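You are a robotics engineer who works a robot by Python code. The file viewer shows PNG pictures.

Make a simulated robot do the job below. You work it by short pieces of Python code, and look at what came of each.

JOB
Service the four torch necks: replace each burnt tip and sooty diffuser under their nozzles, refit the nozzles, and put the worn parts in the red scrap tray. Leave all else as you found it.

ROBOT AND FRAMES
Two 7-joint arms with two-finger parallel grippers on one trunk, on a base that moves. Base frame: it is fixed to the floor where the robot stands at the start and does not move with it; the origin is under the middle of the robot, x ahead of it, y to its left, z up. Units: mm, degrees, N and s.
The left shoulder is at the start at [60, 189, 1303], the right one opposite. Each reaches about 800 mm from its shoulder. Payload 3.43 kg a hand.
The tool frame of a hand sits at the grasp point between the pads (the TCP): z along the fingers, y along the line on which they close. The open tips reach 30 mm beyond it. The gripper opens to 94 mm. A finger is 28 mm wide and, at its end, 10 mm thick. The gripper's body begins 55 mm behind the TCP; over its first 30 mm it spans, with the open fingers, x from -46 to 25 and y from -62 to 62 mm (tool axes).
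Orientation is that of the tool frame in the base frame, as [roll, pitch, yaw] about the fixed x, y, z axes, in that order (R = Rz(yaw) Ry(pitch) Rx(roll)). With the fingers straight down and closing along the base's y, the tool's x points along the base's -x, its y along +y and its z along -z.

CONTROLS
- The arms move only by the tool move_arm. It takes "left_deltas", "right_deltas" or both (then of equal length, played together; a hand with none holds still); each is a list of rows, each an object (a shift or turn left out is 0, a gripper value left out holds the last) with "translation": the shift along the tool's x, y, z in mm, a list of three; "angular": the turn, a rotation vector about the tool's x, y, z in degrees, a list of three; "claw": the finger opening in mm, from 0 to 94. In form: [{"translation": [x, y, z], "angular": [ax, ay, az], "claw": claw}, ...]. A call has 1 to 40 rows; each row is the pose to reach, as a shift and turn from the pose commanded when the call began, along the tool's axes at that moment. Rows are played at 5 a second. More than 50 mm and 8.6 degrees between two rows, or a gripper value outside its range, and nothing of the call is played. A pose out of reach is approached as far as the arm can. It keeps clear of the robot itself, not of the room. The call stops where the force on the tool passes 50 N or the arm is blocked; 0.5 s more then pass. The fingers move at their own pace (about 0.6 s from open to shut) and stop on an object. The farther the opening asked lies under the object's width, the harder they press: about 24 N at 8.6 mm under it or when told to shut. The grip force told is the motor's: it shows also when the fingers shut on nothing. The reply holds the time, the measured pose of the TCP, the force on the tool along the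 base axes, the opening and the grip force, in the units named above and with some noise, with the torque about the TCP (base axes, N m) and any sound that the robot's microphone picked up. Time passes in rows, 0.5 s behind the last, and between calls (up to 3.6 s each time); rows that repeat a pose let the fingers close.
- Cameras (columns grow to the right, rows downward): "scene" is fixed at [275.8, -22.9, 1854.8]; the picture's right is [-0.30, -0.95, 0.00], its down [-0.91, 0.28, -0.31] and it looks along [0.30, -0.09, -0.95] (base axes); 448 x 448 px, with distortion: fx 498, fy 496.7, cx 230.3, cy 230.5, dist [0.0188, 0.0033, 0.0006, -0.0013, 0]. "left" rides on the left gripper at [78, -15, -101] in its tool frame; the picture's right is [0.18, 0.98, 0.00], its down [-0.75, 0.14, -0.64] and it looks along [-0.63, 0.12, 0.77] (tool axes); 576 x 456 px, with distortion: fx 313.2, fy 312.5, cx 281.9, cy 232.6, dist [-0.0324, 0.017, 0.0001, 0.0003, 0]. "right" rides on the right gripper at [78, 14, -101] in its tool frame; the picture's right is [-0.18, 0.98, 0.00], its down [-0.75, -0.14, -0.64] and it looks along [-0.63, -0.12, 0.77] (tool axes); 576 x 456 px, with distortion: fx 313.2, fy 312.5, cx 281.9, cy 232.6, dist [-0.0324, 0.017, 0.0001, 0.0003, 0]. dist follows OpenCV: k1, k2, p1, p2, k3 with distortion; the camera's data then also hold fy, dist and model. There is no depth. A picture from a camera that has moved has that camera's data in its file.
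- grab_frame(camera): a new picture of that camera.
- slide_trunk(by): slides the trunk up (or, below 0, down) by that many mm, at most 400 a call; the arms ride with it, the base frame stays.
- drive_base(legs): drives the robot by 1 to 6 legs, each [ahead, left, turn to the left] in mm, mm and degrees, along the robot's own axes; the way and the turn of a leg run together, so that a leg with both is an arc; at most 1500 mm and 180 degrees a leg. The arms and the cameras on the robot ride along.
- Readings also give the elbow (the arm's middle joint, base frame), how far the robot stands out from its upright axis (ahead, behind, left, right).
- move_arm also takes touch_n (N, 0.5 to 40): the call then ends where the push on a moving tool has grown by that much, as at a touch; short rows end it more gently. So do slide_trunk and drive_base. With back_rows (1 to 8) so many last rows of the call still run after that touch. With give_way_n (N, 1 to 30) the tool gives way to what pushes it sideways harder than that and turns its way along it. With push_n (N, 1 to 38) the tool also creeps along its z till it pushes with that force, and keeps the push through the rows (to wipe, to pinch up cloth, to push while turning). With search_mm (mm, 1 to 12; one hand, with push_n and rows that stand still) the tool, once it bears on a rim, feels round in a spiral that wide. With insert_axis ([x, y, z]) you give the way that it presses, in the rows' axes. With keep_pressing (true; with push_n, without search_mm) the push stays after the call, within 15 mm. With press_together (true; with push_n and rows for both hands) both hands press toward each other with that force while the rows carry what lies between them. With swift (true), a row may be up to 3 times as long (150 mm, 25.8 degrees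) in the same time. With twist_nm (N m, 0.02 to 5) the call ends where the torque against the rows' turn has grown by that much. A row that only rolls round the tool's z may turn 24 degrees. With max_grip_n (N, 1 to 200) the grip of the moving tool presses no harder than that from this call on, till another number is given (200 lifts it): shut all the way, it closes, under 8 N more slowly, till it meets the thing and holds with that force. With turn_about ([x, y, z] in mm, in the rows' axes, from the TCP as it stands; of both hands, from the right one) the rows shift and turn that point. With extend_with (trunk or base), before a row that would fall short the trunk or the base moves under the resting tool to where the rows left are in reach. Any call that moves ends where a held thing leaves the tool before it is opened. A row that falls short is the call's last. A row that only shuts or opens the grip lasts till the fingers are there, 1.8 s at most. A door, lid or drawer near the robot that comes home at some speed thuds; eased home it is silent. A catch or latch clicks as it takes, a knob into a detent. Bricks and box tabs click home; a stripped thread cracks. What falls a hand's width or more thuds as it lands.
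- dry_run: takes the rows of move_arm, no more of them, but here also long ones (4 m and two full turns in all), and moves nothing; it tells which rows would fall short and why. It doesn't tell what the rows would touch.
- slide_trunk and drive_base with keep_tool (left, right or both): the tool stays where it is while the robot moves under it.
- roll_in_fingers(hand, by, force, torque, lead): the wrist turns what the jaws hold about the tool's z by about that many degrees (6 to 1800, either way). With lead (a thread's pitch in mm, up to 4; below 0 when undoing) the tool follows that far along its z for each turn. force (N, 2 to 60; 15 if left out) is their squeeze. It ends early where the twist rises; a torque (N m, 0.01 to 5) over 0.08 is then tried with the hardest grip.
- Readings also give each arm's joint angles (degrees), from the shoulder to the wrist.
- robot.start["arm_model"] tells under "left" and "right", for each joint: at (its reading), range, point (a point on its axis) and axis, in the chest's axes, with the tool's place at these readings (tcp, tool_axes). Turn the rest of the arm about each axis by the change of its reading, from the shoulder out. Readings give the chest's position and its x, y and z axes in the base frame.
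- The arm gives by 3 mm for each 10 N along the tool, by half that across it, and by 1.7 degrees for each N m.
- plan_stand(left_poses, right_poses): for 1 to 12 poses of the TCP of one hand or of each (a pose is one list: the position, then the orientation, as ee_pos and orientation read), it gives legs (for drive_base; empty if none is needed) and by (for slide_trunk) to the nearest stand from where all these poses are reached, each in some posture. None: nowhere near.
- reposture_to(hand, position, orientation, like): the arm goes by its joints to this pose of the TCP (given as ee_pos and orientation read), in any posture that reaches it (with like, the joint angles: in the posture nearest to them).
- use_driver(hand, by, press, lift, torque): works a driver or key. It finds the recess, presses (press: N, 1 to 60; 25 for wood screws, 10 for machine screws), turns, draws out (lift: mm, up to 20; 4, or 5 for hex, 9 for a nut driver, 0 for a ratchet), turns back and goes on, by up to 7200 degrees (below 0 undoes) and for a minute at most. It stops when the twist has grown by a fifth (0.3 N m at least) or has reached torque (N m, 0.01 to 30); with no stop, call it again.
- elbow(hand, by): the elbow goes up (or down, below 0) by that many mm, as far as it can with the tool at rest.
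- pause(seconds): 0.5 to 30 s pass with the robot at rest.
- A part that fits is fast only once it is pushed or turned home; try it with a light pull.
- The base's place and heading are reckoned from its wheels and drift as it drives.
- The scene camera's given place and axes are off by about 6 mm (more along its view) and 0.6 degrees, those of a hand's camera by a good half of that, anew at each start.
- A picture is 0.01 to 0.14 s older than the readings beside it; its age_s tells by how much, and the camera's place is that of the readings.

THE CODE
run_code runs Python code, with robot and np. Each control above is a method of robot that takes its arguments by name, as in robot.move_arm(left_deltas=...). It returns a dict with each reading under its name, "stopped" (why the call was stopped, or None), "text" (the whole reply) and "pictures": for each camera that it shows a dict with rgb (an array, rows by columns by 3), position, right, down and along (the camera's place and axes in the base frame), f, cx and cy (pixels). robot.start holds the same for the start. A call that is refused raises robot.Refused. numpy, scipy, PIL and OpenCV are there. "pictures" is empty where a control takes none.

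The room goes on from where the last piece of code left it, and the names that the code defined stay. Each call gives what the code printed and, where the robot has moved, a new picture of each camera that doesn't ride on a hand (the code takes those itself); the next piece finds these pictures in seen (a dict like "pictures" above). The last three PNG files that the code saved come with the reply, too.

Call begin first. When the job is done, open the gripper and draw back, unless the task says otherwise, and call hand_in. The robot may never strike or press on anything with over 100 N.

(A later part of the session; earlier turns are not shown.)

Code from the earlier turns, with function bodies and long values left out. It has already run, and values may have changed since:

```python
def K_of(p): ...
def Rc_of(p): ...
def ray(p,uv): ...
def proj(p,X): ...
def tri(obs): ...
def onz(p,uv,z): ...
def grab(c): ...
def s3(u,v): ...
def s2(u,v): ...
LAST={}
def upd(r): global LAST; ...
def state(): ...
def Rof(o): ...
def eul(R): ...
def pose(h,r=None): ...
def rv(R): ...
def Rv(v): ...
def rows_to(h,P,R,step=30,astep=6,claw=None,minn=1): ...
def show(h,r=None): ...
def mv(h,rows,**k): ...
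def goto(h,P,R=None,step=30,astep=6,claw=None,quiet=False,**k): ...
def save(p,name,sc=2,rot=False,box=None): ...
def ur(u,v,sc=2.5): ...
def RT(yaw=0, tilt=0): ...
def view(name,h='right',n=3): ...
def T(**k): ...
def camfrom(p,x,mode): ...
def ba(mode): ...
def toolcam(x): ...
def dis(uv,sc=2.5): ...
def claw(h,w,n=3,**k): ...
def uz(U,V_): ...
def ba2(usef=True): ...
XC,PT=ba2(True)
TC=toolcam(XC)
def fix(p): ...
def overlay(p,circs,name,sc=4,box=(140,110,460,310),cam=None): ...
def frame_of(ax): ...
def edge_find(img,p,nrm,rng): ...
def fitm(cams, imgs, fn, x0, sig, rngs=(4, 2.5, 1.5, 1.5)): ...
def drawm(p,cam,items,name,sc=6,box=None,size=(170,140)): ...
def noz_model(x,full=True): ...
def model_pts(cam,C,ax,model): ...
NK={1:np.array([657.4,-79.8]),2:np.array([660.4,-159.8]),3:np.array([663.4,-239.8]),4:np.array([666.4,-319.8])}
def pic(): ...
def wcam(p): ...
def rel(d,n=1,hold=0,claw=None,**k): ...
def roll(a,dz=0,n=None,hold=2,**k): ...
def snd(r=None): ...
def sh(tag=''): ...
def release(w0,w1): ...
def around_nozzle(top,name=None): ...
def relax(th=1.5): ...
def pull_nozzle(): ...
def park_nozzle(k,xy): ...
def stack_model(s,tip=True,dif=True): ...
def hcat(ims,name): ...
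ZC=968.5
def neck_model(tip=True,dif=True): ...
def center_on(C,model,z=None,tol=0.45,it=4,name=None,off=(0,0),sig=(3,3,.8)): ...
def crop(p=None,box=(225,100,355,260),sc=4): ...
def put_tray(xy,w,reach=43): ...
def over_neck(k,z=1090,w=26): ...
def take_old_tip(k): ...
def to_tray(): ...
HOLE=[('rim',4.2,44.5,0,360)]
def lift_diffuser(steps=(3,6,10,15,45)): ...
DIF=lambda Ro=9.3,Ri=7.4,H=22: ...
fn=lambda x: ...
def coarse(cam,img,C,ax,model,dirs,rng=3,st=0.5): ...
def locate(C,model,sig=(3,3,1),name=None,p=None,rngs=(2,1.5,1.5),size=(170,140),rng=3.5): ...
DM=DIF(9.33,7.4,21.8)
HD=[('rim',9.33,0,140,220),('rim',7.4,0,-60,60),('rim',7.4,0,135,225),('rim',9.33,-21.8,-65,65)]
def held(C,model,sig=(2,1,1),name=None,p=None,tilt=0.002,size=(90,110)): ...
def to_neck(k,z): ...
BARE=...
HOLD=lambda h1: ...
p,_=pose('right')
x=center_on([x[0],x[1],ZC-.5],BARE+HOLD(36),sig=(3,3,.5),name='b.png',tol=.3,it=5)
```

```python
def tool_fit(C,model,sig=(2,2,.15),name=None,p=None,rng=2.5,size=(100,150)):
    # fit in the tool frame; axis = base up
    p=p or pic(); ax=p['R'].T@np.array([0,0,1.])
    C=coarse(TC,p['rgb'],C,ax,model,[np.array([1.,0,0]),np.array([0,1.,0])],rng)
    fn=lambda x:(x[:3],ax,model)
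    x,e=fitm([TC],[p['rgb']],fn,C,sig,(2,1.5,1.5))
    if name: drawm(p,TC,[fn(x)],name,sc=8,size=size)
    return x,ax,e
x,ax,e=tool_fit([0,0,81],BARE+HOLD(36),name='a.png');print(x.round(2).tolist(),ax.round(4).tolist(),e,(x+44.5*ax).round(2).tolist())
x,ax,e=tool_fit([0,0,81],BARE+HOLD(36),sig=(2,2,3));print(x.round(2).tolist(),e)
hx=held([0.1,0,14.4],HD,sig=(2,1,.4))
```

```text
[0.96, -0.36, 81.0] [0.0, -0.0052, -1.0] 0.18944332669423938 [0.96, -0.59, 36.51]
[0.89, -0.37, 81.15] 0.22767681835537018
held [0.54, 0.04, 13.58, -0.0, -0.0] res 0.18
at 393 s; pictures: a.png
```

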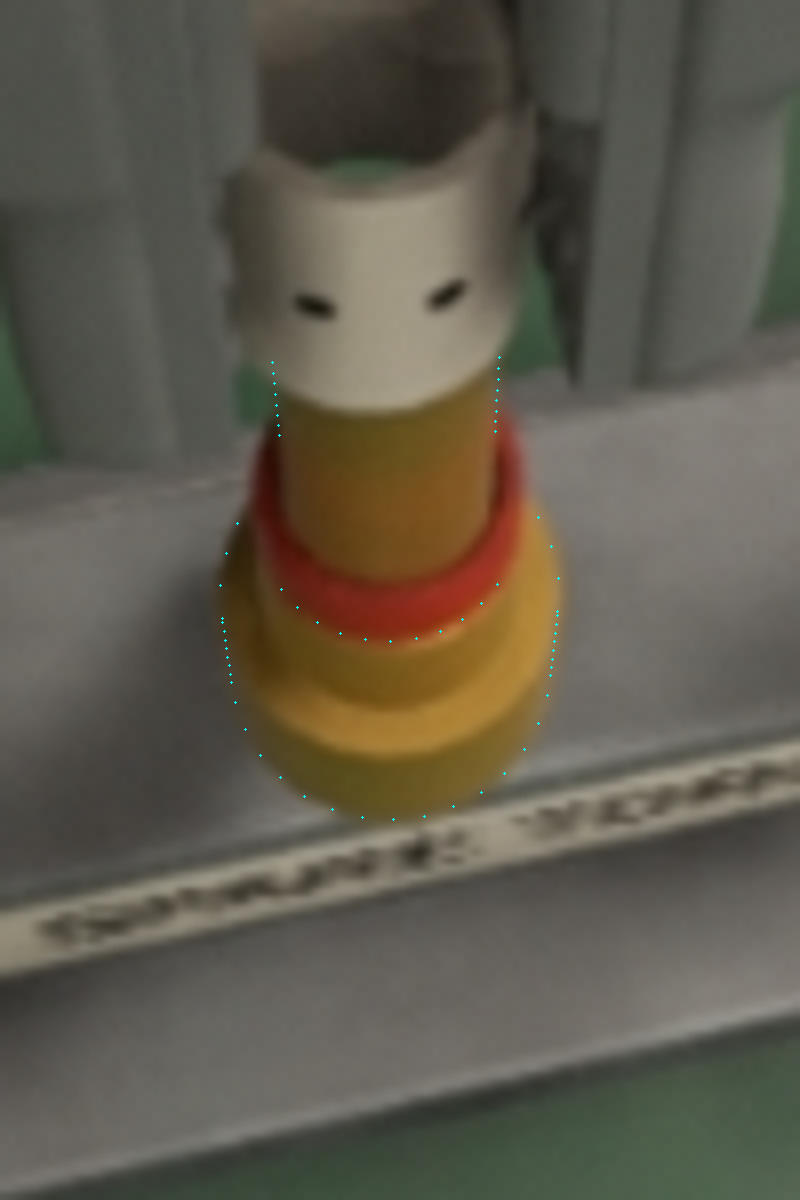

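```python
def trel(t,n=1,hold=0,**k):
    t=np.array(t,float)
    rows=[{'translation':(t*i/n).tolist()} for i in range(1,n+1)]
    rows+=[dict(rows[-1]) for _ in range(hold)]
    return mv('right',rows,**k)
trel([0.65,-0.6,-0.5],hold=2);sh()
x,ax,e=tool_fit([0,0,81.3],BARE+HOLD(36),sig=(2,2,.4));print((x+44.5*ax).round(2).tolist(),e)
rel([0,0,-6],n=8,touch_n=3);sh()
x,ax,e=tool_fit([0,0,pose('right')[0][2]-966.6],BARE,sig=(2,2,.6));print((x+44.5*ax).round(2).tolist(),e)
hcat([crop()],'a.png')
```

```text
t 394.0 p [661.6, -159.9, 1047.9] o [-179.7, 0.0, -179.7] F [-0.14, -0.16, -0.35] T [-0.02, 0.01, -0.02] w 17.1 g 23.7 
[0.6, 0.1, 36.8] 0.18660760099237395
 t 396.0 p [660.8, -159.3, 1042.2] o [-179.7, 0.0, -179.7] F [-0.3, -0.2, -0.2] T [-0.02, 0.03, -0.02] w 17.1 g 23.8 
[0.25, -0.27, 31.26] 0.25565686920184466
at 396 s; pictures: scene, a.png
```

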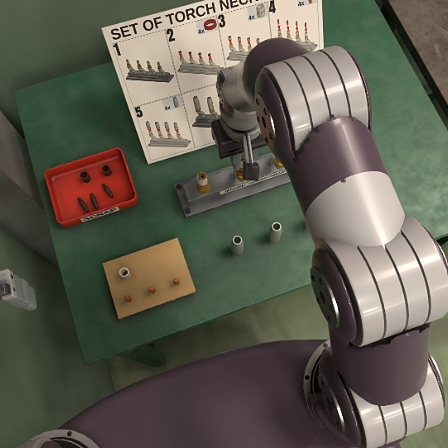

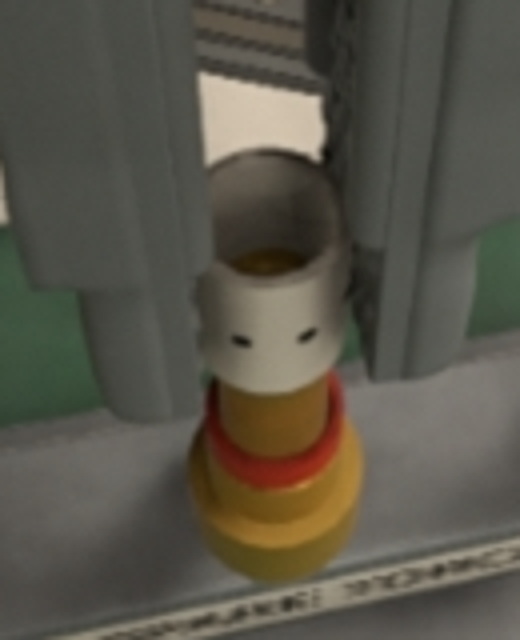

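```python
rel([0,0,-26],n=18,touch_n=4);sh()
state();sh()
hcat([crop()],'a.png')
```

```text
t 400.0 p [661.5, -158.7, 1022.9] o [-179.7, 0.0, -179.7] F [-0.1, -1.2, -0.1] T [-0.01, -0.02, 0.01] w 17.1 g 23.7 STOP stopped in row 17 (right hand): the force on the tool changed by as much as was asked; the commanded pose now 
 t 400.5 p [661.5, -158.7, 1022.9] o [-179.7, 0.0, -179.7] F [-0.22, -1.14, 0.49] T [0.04, 0.04, 0.03] w 17.1 g 24.3
at 400 s; pictures: scene, a.png
```

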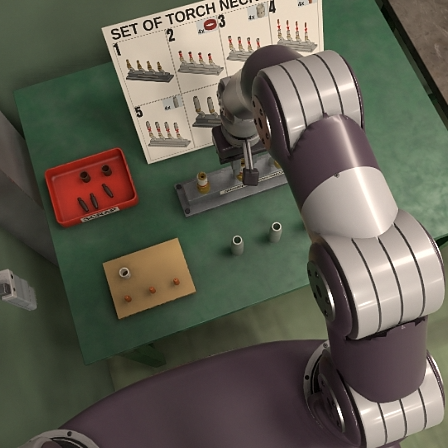

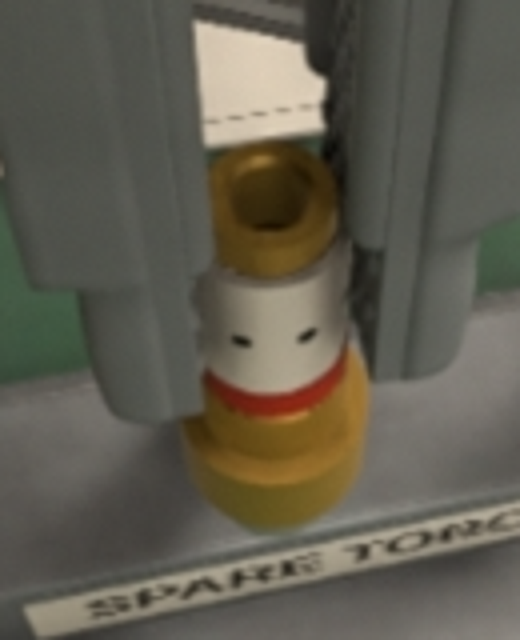

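```python
rel([0,-0.1,-1.5],n=2,hold=3);sh('press')
rel([0,0,1.0],hold=1)
release(17,34);sh()
i1=crop()
rel([0,0,30],n=4);i2=crop();hcat([i1,i2],'b.png')
rel([0,0,50],n=3)
goto('right',[570,110,1080],RT(0,0),claw=34,quiet=True)
goto('right',[*PT['dB'][:2],945],RT(0,0),claw=34)
x=locate([*PT['dB'][:2],890.5],DM,sig=(3,3,.5))
goto('right',[x[0],x[1],915],RT(0,0),step=8,touch_n=3);assert not LAST['stopped']
x=center_on([x[0],x[1],890.5],DM,sig=(3,3,.5),it=2)
p,_=pose('right');rel([0,0,904.5-p[2]],n=3,hold=2,touch_n=3);sh();assert not LAST['stopped']
x=center_on([x[0],x[1],890.5],DM,sig=(3,3,.5),it=3,name='a.png')
```

```text
press t 401.5 p [661.4, -158.7, 1022.7] o [-179.7, 0.1, -179.7] F [0.32, -2.11, 4.31] T [0.0, -0.04, -0.05] w 17.1 g 24.5 
 t 403.9 p [661.7, -160.4, 1021.5] o [-179.6, -0.2, -179.7] F [0.19, -0.03, 0.55] T [0.02, -0.01, 0.0] w 34.1 g 0.0 
right t 410.6 p [559.9, 120.6, 944.5] o [180.0, -0.1, 180.0] F [0.3, 0.0, 0.4] T [-0.02, 0.0, 0.02] w 34.1 g 0.1 stop None
found [561.7 118.6 888.5] tool frame [-1.9 -2.  56. ] res 0.24
right t 412.2 p [561.3, 116.6, 915.0] o [179.9, -0.1, 180.0] F [0.8, -1.4, 0.5] T [0.02, -0.01, 0.02] w 34.1 g 0.0 stop None
found [560.3 117.1 889.3] tool frame [ 0.9  0.5 25.7] res 0.22
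found [560.4 117.3 890.5] tool frame [ 0.  -0.2 25.7] res 0.24
 t 414.1 p [560.0, 117.7, 905.6] o [179.9, 0.0, 180.0] F [0.34, -0.14, -0.08] T [0.01, 0.01, 0.04] w 34.1 g 0.1 
found [560.2 117.1 891. ] tool frame [-0.2 -0.6 14.6] res 0.27
found [561.2 117.6 890.5] tool frame [ 0.4 -0.3 14.7] res 0.24
found [560.2 116.9 889.9] tool frame [ 0.8  0.7 13.6] res 0.24
at 416 s; pictures: scene, b.png, a.png
```

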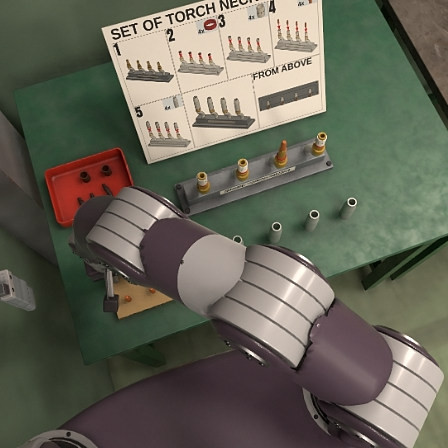

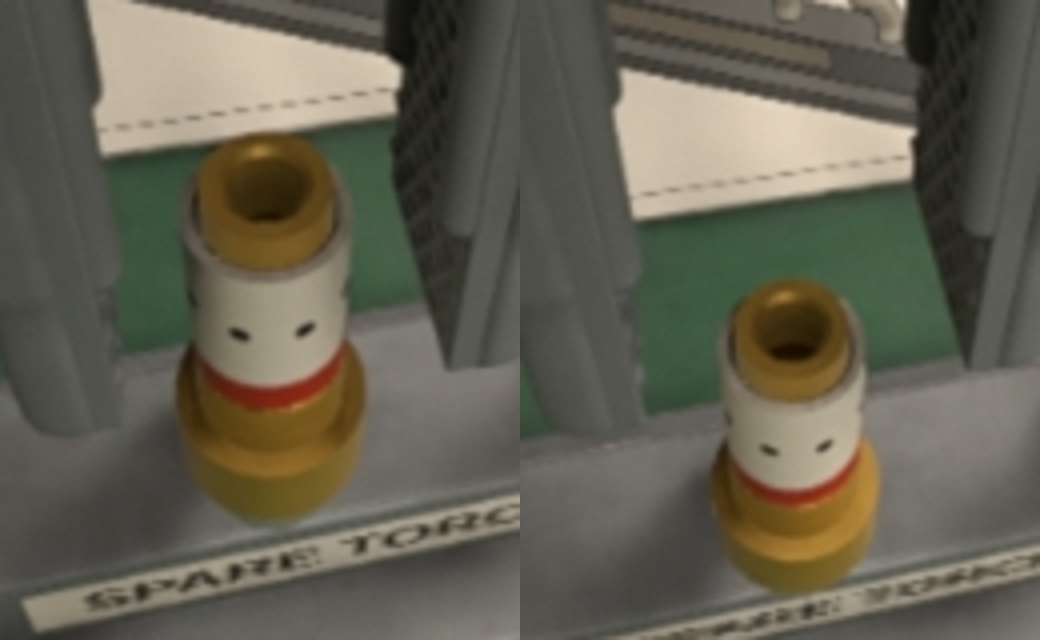

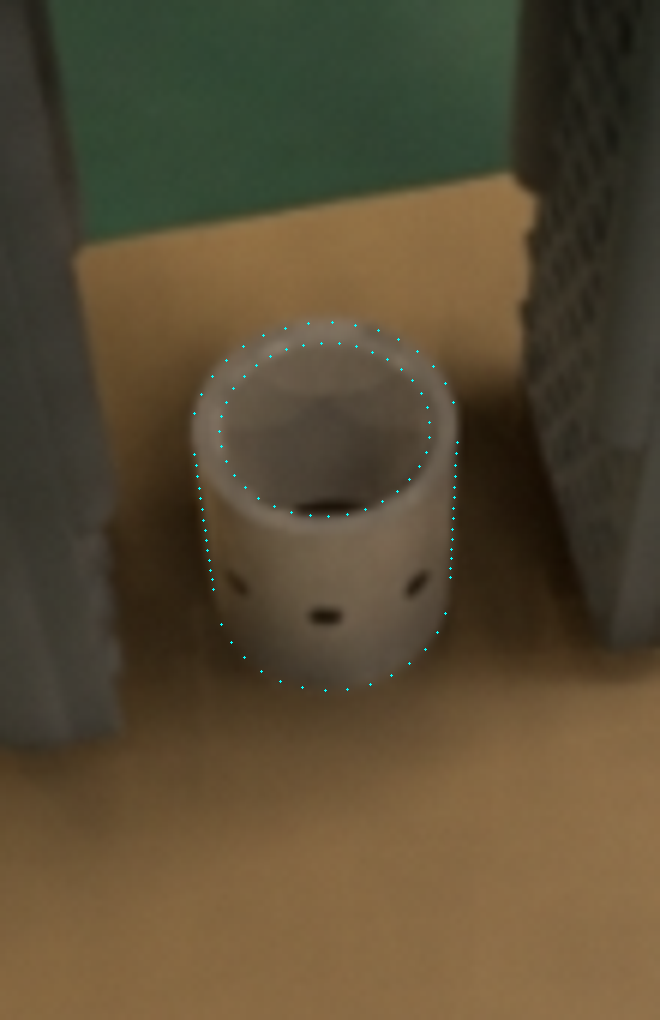

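```python
claw('right',0,4);sh('grip')
rel([0,0,10],n=3,hold=1,touch_n=5);rel([0,0,40],n=4,hold=1);sh()
hx=held([0.8,0,13.6],HD,sig=(2,1,.4),name='a.png')
ZCT=966.8
def align(tgt,model,href,tol=0.3,it=5,name=None,zsig=.7,rng=2.5):
    for i in range(it):
        x,ax,e=tool_fit([0,0,pose('right')[0][2]-ZCT],model,sig=(2,2,zsig),name=name,rng=rng)
        d=(x+href*ax)[:2]-np.array(tgt[:2]); print('  off',d.round(2).tolist(),'collar z %.1f'%x[2],'res %.2f'%e,LAST['right_ee_pos'])
        if np.linalg.norm(d)<tol or i==it-1: break
        assert np.linalg.norm(d)<5
        trel([*(d*.9),0],hold=2); rng=1.5
    return d
to_neck(3,1096)
TIPM=[('side',5.45,50,5.45,61,(1,-1),8)]
align(hx,BARE+HOLD(43)+TIPM,60,tol=.5,name='b.png',rng=3.5)
```

```text
grip t 416.7 p [560.6, 116.4, 903.6] o [179.9, -0.1, 180.0] F [-0.02, -0.15, -0.16] T [0.0, 0.0, 0.03] w 17.1 g 23.9 
 t 419.4 p [560.8, 115.5, 953.6] o [180.0, -0.1, 180.0] F [-0.5, 0.1, 0.4] T [0.0, 0.0, -0.03] w 17.1 g 24.1 
held [-0.06, -0.07, 13.83, 0.0, -0.0] res 0.23
right t 425.4 p [664.1, -238.2, 1097.4] o [-179.8, 0.0, -180.0] F [0.1, -0.1, 0.0] T [0.01, -0.01, 0.02] w 17.1 g 24.3 stop None
  off [-0.39, -1.98] collar z 130.4 res 0.26 [664.1, -238.2, 1097.4]
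  off [-0.47, -1.33] collar z 129.7 res 0.23 [665.1, -239.5, 1096.6]
  off [0.32, 0.19] collar z 130.1 res 0.20 [665.0, -239.7, 1097.2]
at 427 s; pictures: scene, a.png, b.png
```

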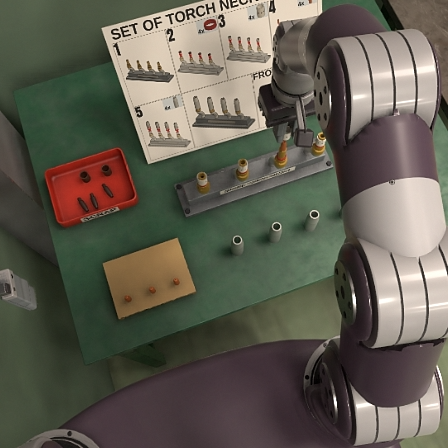

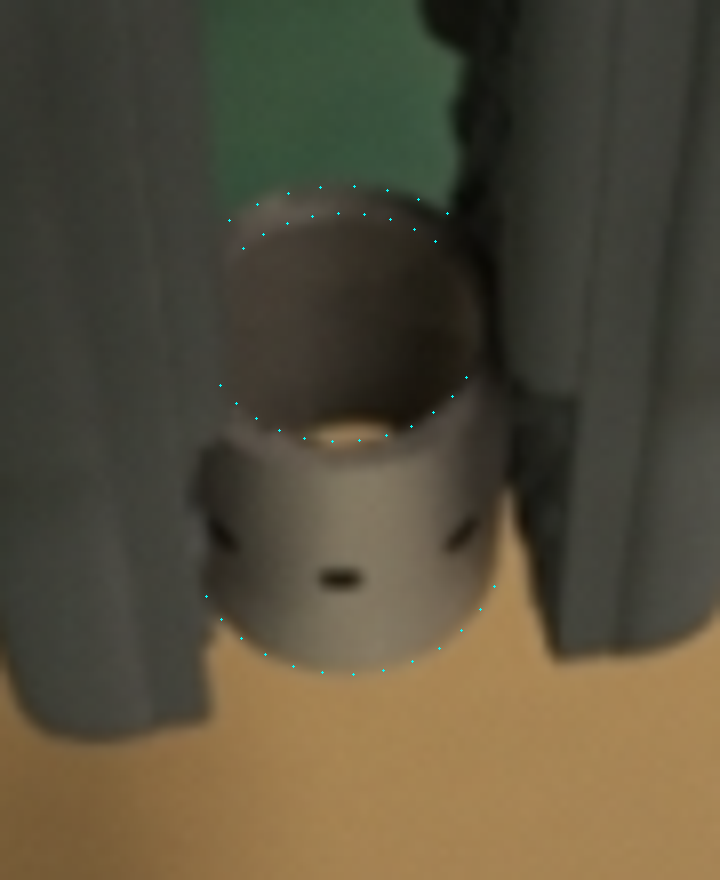

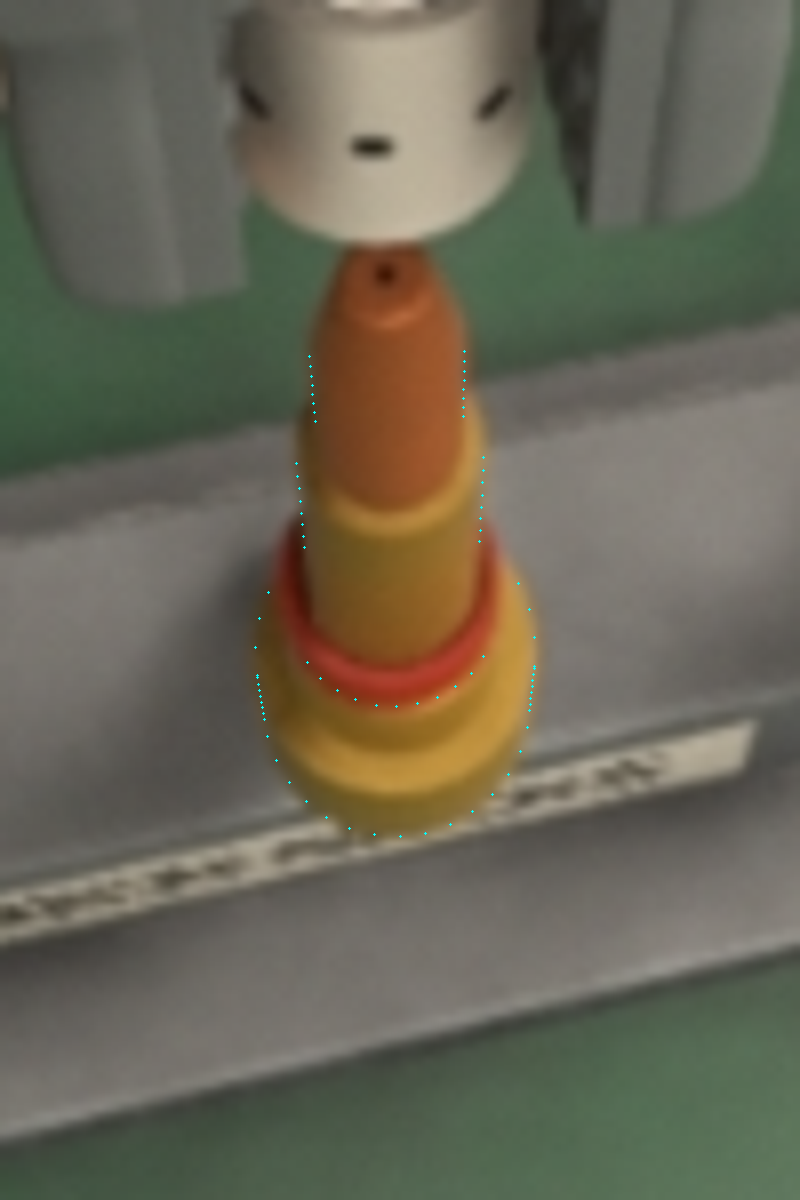

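```python
def down_to(z,n,touch=2.5):
    rel([0,0,z-pose('right')[0][2]],n=n,hold=1,touch_n=touch);sh();return LAST['stopped']
assert not down_to(1072,10)
align(hx,BARE+HOLD(43),44.5,tol=.4,it=3)
assert not down_to(1050.5,10)
align(hx,BARE+HOLD(36),44.5,tol=.3,it=5,name='b.png')
down_to(1041,12,3)
hcat([crop()],'a.png')
```

```text
t 429.4 p [664.7, -241.1, 1070.5] o [-179.8, 0.0, -180.0] F [0.0, 0.8, 0.0] T [-0.01, 0.03, -0.02] w 17.1 g 24.0 
  off [0.0, 0.98] collar z 104.1 res 0.24 [664.7, -241.1, 1070.5]
  off [0.27, -0.37] collar z 104.2 res 0.27 [664.8, -240.1, 1071.5]
  off [0.1, -0.32] collar z 104.4 res 0.30 [664.8, -240.1, 1071.5]
 t 433.3 p [663.1, -240.3, 1049.6] o [-179.8, 0.0, -180.0] F [0.7, -0.3, 0.1] T [0.03, 0.01, -0.03] w 17.1 g 23.5 
  off [-0.79, -0.16] collar z 82.4 res 0.31 [663.1, -240.3, 1049.6]
  off [0.21, -0.27] collar z 82.9 res 0.29 [664.0, -239.4, 1050.1]
  off [-0.01, -0.38] collar z 83.1 res 0.29 [663.9, -239.4, 1050.2]
  off [0.03, 0.53] collar z 82.7 res 0.26 [664.0, -241.4, 1050.1]
  off [0.0, 0.45] collar z 82.7 res 0.28 [664.0, -241.3, 1050.1]
 t 438.8 p [664.4, -239.5, 1041.6] o [-179.8, 0.0, -180.0] F [0.7, -0.6, -0.6] T [-0.01, 0.01, -0.03] w 17.1 g 23.8
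at 439 s; pictures: scene, b.png, a.png
```

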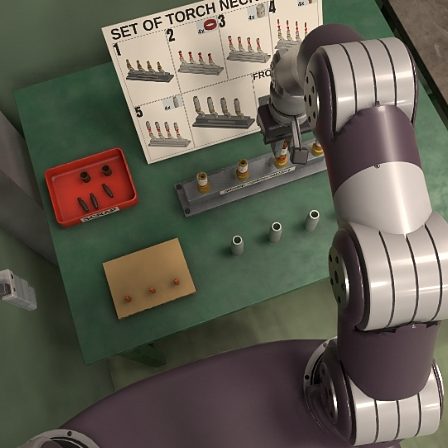

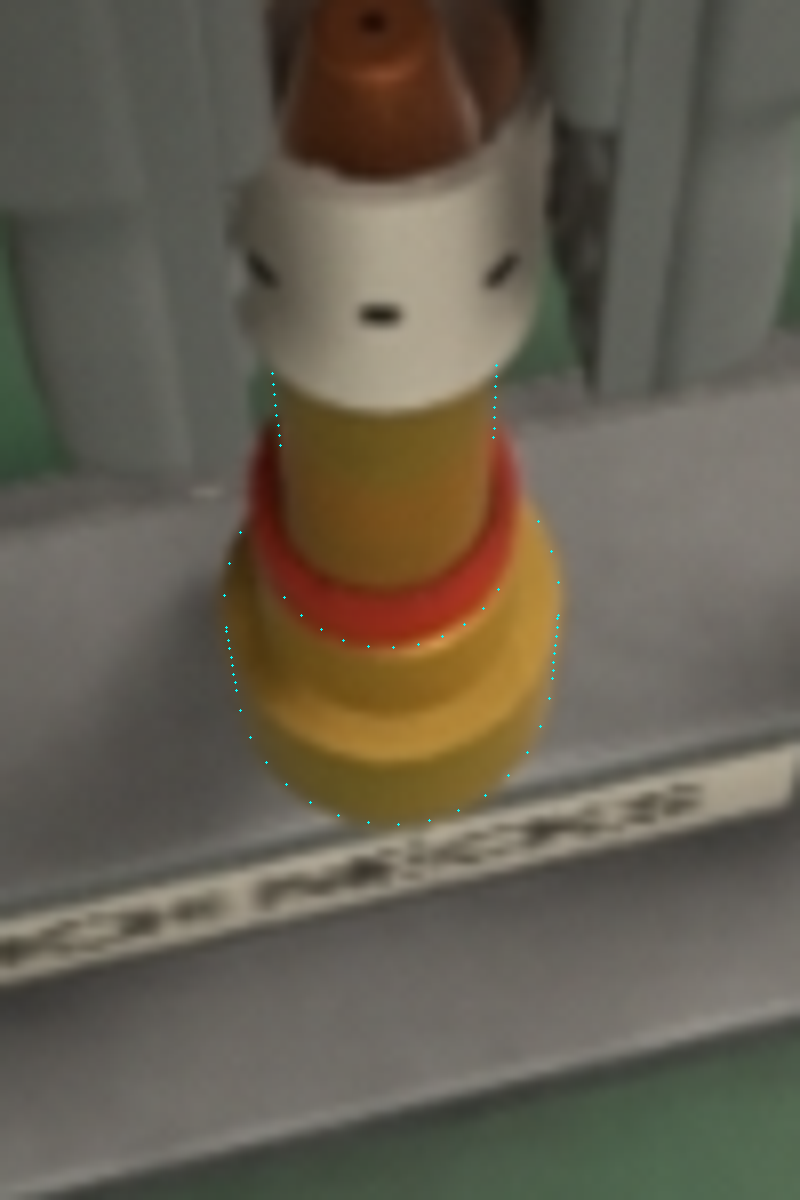

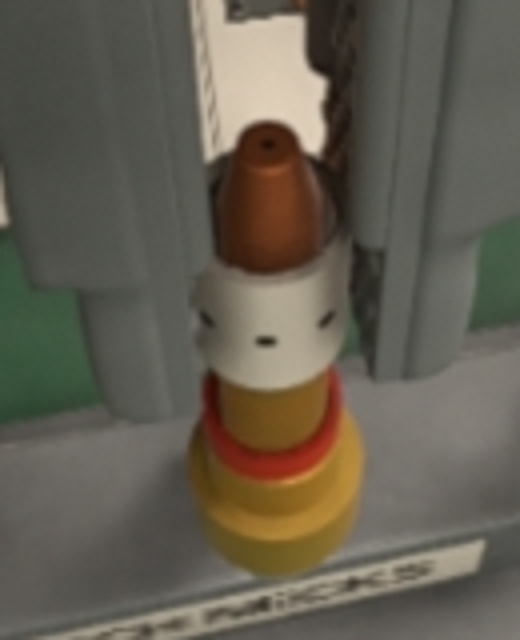

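```python
down_to(1016,18,4)
z=pose('right')[0][2]
assert 1020<z<1024.5,z
rel([0,0,-1.5],n=2,hold=3);sh('press')
rel([0,0,1.0],hold=1)
release(17,34);sh()
i1=crop(box=(225,100,355,290))
rel([0,0,30],n=4);i2=crop(box=(225,100,355,290));hcat([i1,i2],'b.png')
rel([0,0,50],n=3)
goto('right',[530,24,1080],RT(0,0),claw=26,quiet=True)
goto('right',[*PT['t1'][:2],945],RT(0,0),claw=26)
STM=[('side',5.45,-26,5.45,-11),('side',5.1,-7.65,3.45,-1.35,(1,-1),6),('rim',3.1,0,110,250),('rim',5.45,-27.3,-70,70)]
x=locate([*PT['t1'][:2],895.8],STM,sig=(3,3,.5),name='a.png',size=(110,110))
```

```text
t 442.6 p [664.0, -240.8, 1021.3] o [-179.8, 0.0, -180.0] F [0.2, -1.0, 0.3] T [0.0, -0.04, 0.0] w 17.1 g 23.9 STOP stopped in row 16 (right hand): the force on the tool changed by as much as was asked; the commanded pose now 
press t 443.6 p [664.1, -240.8, 1021.2] o [-179.8, 0.0, -180.0] F [0.03, -0.61, 2.53] T [-0.03, 0.01, -0.02] w 17.1 g 23.6 
 t 445.5 p [664.1, -240.6, 1021.5] o [-179.7, 0.1, 179.9] F [0.04, -0.23, 0.33] T [0.0, 0.02, 0.0] w 34.1 g 0.1 
right t 451.9 p [512.9, 25.9, 945.9] o [179.8, -0.2, 179.9] F [0.2, -0.5, 0.4] T [0.0, 0.02, -0.01] w 26.0 g 0.0 stop None
found [514.9  24.1 894.5] tool frame [-2.2 -2.  51.4] res 0.08
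at 452 s; pictures: scene, b.png, a.png
```

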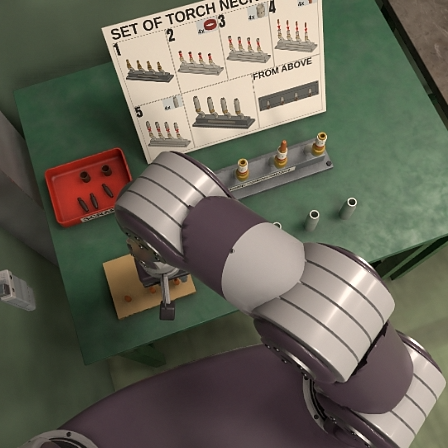

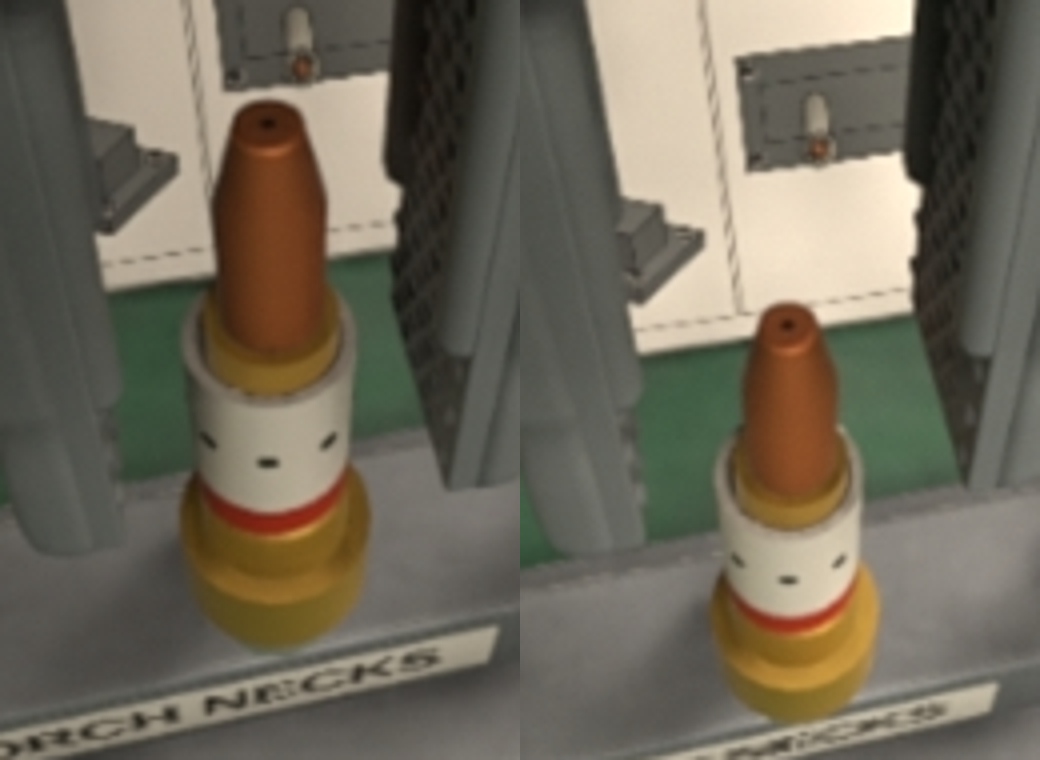

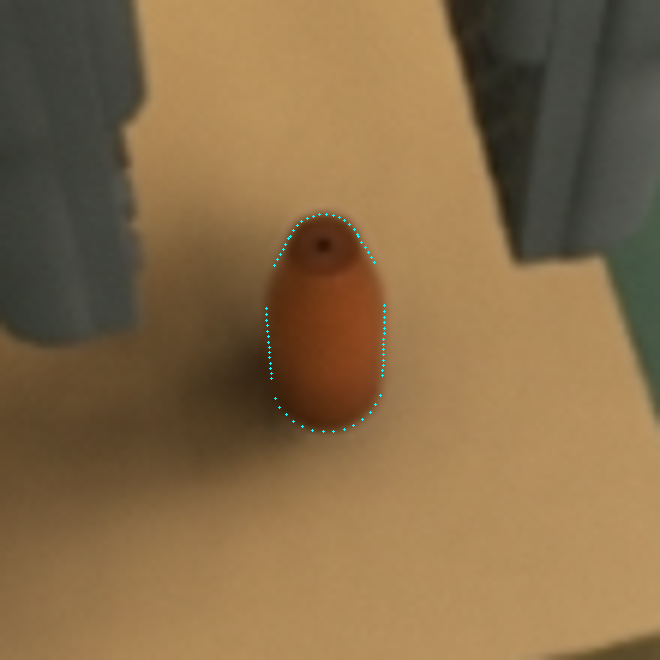

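```python
def take_new_tip(k):
    x=locate([*PT[k][:2],895.3],STM,sig=(3,3,.5))
    goto('right',[x[0],x[1],914],RT(0,0),step=8,touch_n=3);assert not LAST['stopped']
    x=center_on([x[0],x[1],895.3],STM,sig=(3,3,.5),it=2)
    p,_=pose('right');rel([0,0,902-p[2]],n=3,hold=2,touch_n=3);sh();assert not LAST['stopped']
    x=center_on([x[0],x[1],895.3],STM,sig=(3,3,.5),it=3,name='a.png')
    p,R=pose('right');t0=R.T@(x-p)
    claw('right',0,4);sh('grip');relax(1.0)
    for d in (6,10,35):
        rel([0,0,d],n=4,hold=2,touch_n=5);sh('pull');assert not LAST['stopped']
    return t0
t0=take_new_tip('t1')
HT1=pic();save(HT1,'b.png',12,True,box=(250,150,330,230))
```

```text
found [514.8  24.1 894.7] tool frame [-2.1 -1.9 51.2] res 0.08
right t 453.6 p [516.1, 22.7, 913.1] o [-179.9, 0.2, 179.9] F [1.2, 0.5, 0.6] T [-0.02, -0.01, -0.01] w 26.0 g 0.1 stop None
found [514.2  23.5 895.6] tool frame [ 2.   0.8 17.5] res 0.26
found [513.6  24.1 895.5] tool frame [-0.5  0.3 17.9] res 0.28
 t 455.5 p [511.5, 25.1, 901.5] o [-179.9, 0.2, 179.9] F [0.08, -0.22, -0.19] T [0.0, 0.04, -0.02] w 26.0 g 0.1 
found [511.3  24.5 897.7] tool frame [ 0.2 -0.5  3.8] res 0.20
found [513.4  23.1 895.9] tool frame [-0.5  0.8  5.1] res 0.29
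found [513.1  24.1 898. ] tool frame [1.  0.1 4.5] res 0.29
grip t 458.1 p [512.8, 24.4, 902.0] o [-179.9, 0.1, 179.9] F [0.04, -0.09, 0.22] T [-0.01, 0.0, -0.02] w 9.6 g 24.0 
pull t 459.5 p [515.2, 23.8, 906.4] o [-179.9, 0.1, 179.9] F [-0.38, 0.13, -0.52] T [-0.01, -0.02, -0.03] w 9.6 g 24.2 
pull t 460.9 p [513.1, 24.6, 918.1] o [-179.9, 0.2, 179.9] F [-0.19, -0.01, -0.13] T [-0.01, -0.03, -0.03] w 9.6 g 23.7 
pull t 462.9 p [513.0, 23.9, 953.5] o [-179.9, 0.1, 179.9] F [0.22, -0.05, -0.19] T [-0.02, -0.03, 0.06] w 9.6 g 24.2
at 463 s; pictures: scene, a.png, b.png
```

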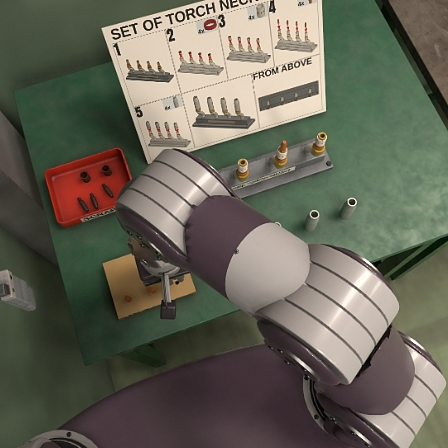

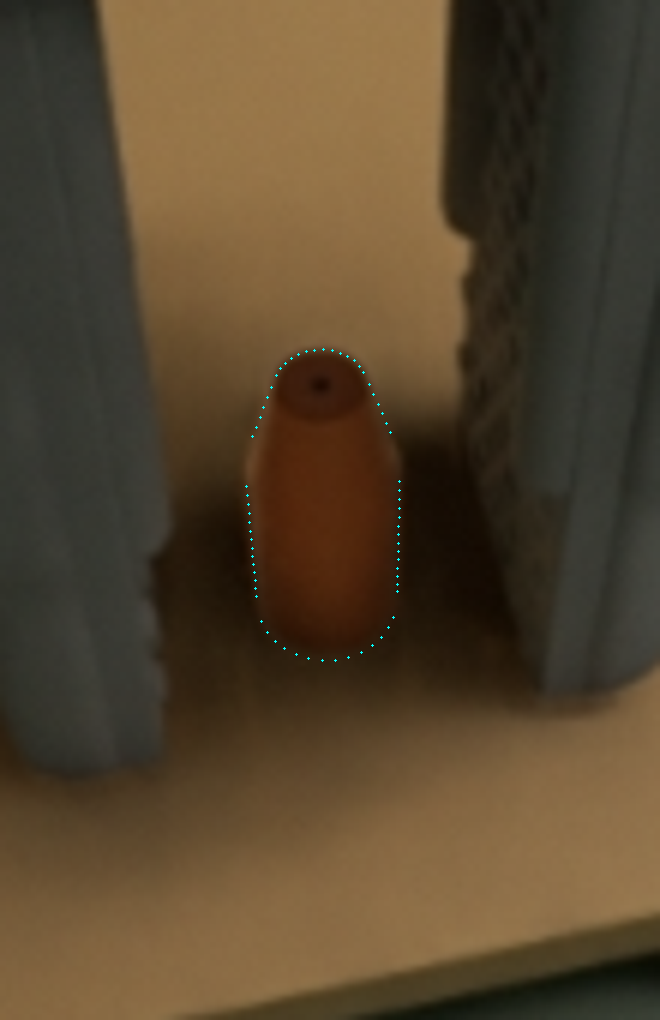

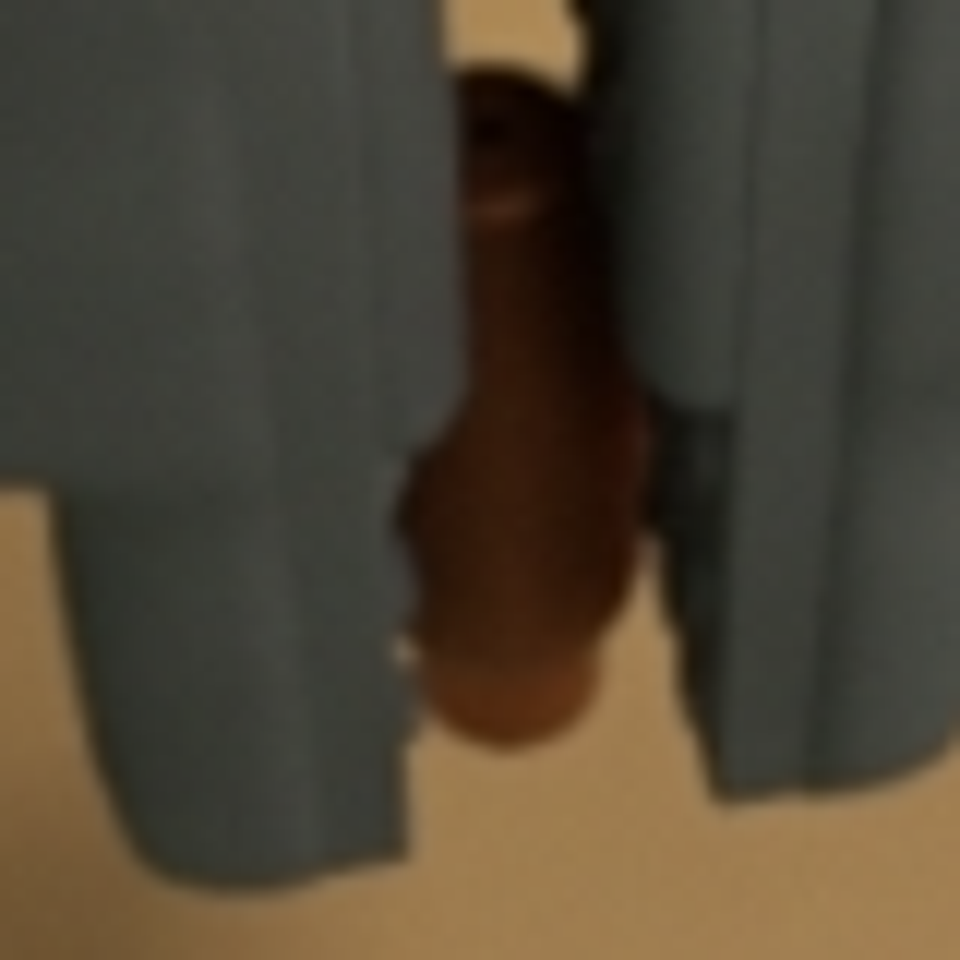

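```python
ax=np.array([0,0,-1.])
fn=lambda x:(x[:3],ax,[('rim',3.1,0,140,220),('rim',x[3],-x[4],-85,85),('side',5.45,-26.5,5.45,-22,(-1,),4)])
x,e=fitm([TC],[HT1['rgb']],fn,[0.3,0,5.3,3.9,37.3],[1,1,.5,.5,3],rngs=(2.5,1.5,1.5));print(x.round(2).tolist(),e)
drawm(HT1,TC,[fn(x)],'a.png',sc=12,size=(70,80))
xs=x.copy()
to_neck(4,1075)
DSIDE=[('side',9.25,25,9.25,39,(1,-1),8)]
align([0,0],BARE+HOLE,44.5,tol=.5,name='b.png',rng=3.5)
```

```text
[-0.01, 0.09, 5.27, 3.66, 36.12] 0.03567479565235921
right t 469.1 p [667.3, -321.2, 1072.8] o [179.7, 0.0, 180.0] F [0.3, 0.1, -0.4] T [-0.01, 0.05, 0.02] w 9.6 g 23.2 stop None
  off [-0.58, 0.74] collar z 106.5 res 0.15 [667.3, -321.2, 1072.8]
  off [-0.34, -0.36] collar z 106.7 res 0.17 [666.8, -320.3, 1073.3]
at 470 s; pictures: scene, a.png, b.png
```

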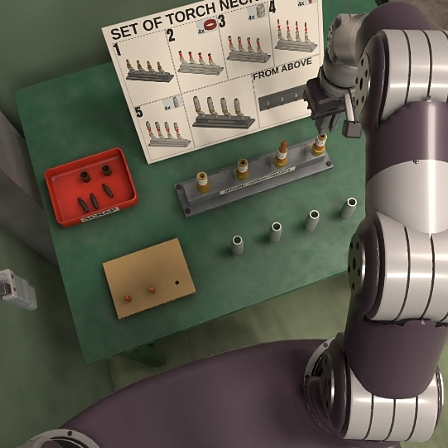

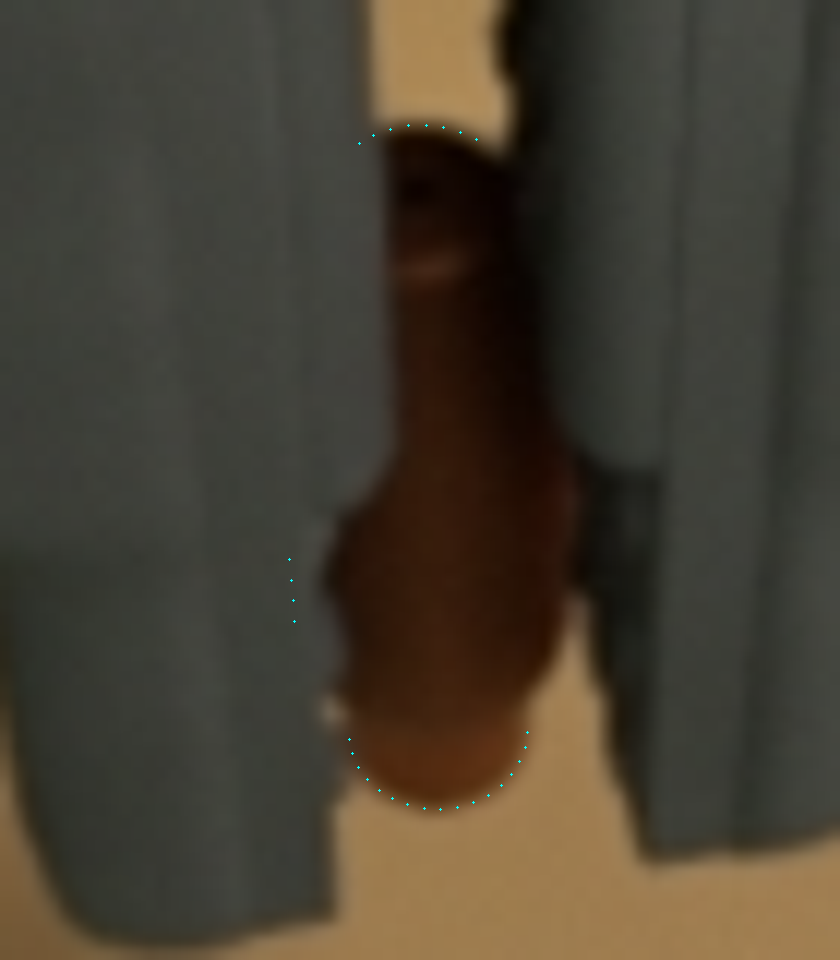

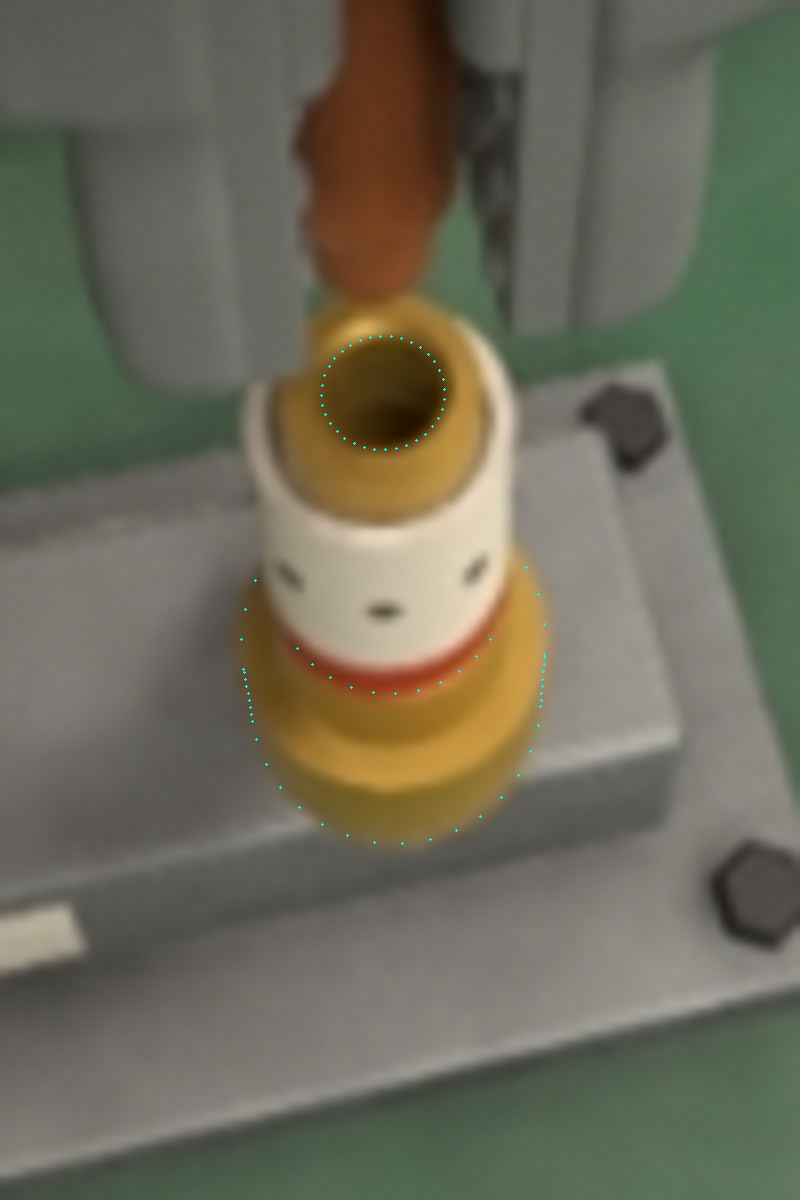

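```python
NEARH=[('rim',4.2,44.5,-80,80)]
assert not down_to(1056,8)
align([0,0.05],BARE+NEARH,44.5,tol=.3,it=4,name='b.png',rng=1.5)
down_to(1040,20,2.5)
hcat([crop()],'a.png')
```

```text
t 471.7 p [666.4, -320.1, 1055.6] o [179.7, 0.0, -179.9] F [0.4, 0.7, 0.5] T [0.0, -0.01, -0.01] w 9.6 g 24.0 
  off [-1.61, -1.06] collar z 88.6 res 0.33 [666.4, -320.1, 1055.6]
  off [0.69, 0.48] collar z 90.2 res 0.23 [668.4, -321.7, 1056.9]
  off [0.77, 0.55] collar z 90.4 res 0.22 [668.5, -321.7, 1057.0]
  off [0.25, 0.48] collar z 85.1 res 0.17 [667.8, -320.0, 1055.5]
 t 475.0 p [668.7, -321.0, 1053.7] o [179.6, -0.2, -180.0] F [-0.1, 0.6, 0.7] T [-0.02, 0.01, -0.01] w 9.6 g 24.2 STOP stopped in row 3 (right hand): the force on the tool changed by as much as was asked; the commanded pose now l
at 475 s; pictures: scene, b.png, a.png
```

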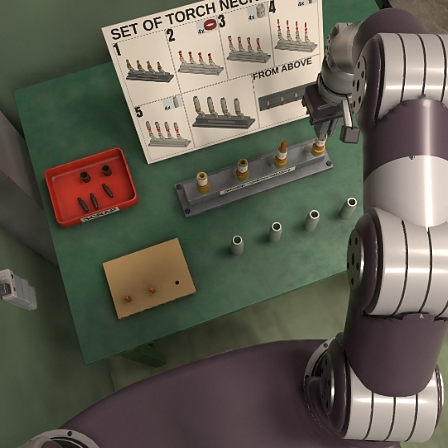

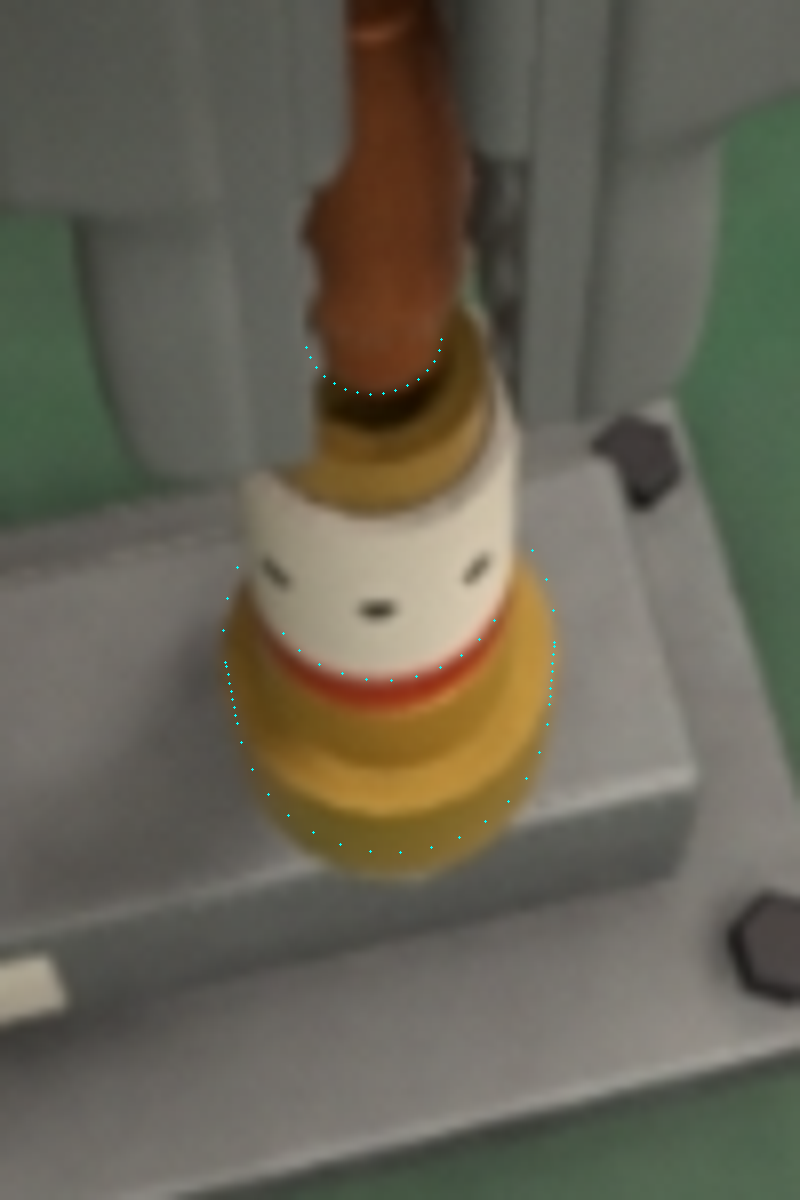

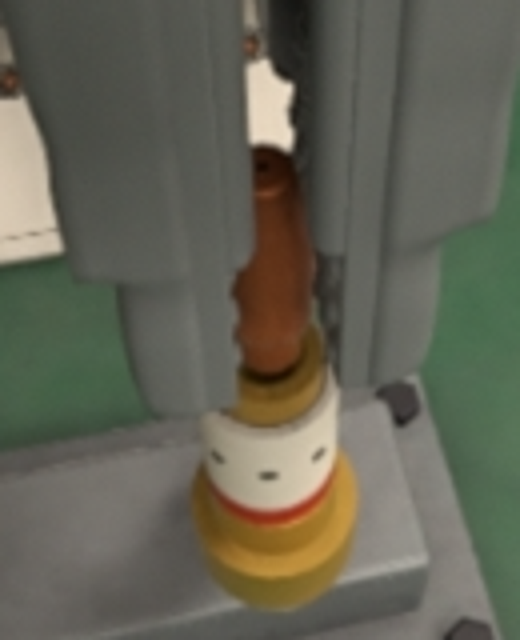

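```python
FULL=BARE+[('rim',12.45,0,-60,60),('rim',9.25,18.0,-55,55)]
p=pic()
fn=lambda x:(x[:3],p['R'].T@np.array([0,0,1.]),BARE+[('rim',12.45,0,-60,60),('rim',9.25,x[3],-55,55),('rim',4.2,x[4],-60,60),('rim',7.1,x[4],-20,100)])
x0,ax,e=tool_fit([0,0,86],FULL,sig=(2,2,.3),p=p)
x,e=fitm([TC],[p['rgb']],fn,[*x0,18,44.5],[1,1,.2,1,1],rngs=(1.5,1.5));print(x.round(2).tolist(),e,(x[:3]+44.5*ax).round(2).tolist())
fs=lambda x:(x[:3],[0,0,-1],[('rim',3.66,0,-70,70)])
xs2,e=fitm([TC],[p['rgb']],fs,[0,0.1,41.4],[1,1,.05],rngs=(1.5,1.5));print(xs2.round(2).tolist(),e)
drawm(p,TC,[fn(x),fs(xs2)],'a.png',sc=10,size=(80,110));
```

```text
[0.15, 0.31, 87.8, 17.23, 44.42] 0.22606883092816568 [0.3, 0.62, 43.3]
[0.4, 0.23, 41.4] 0.06303280925621034
at 475 s; pictures: a.png
```

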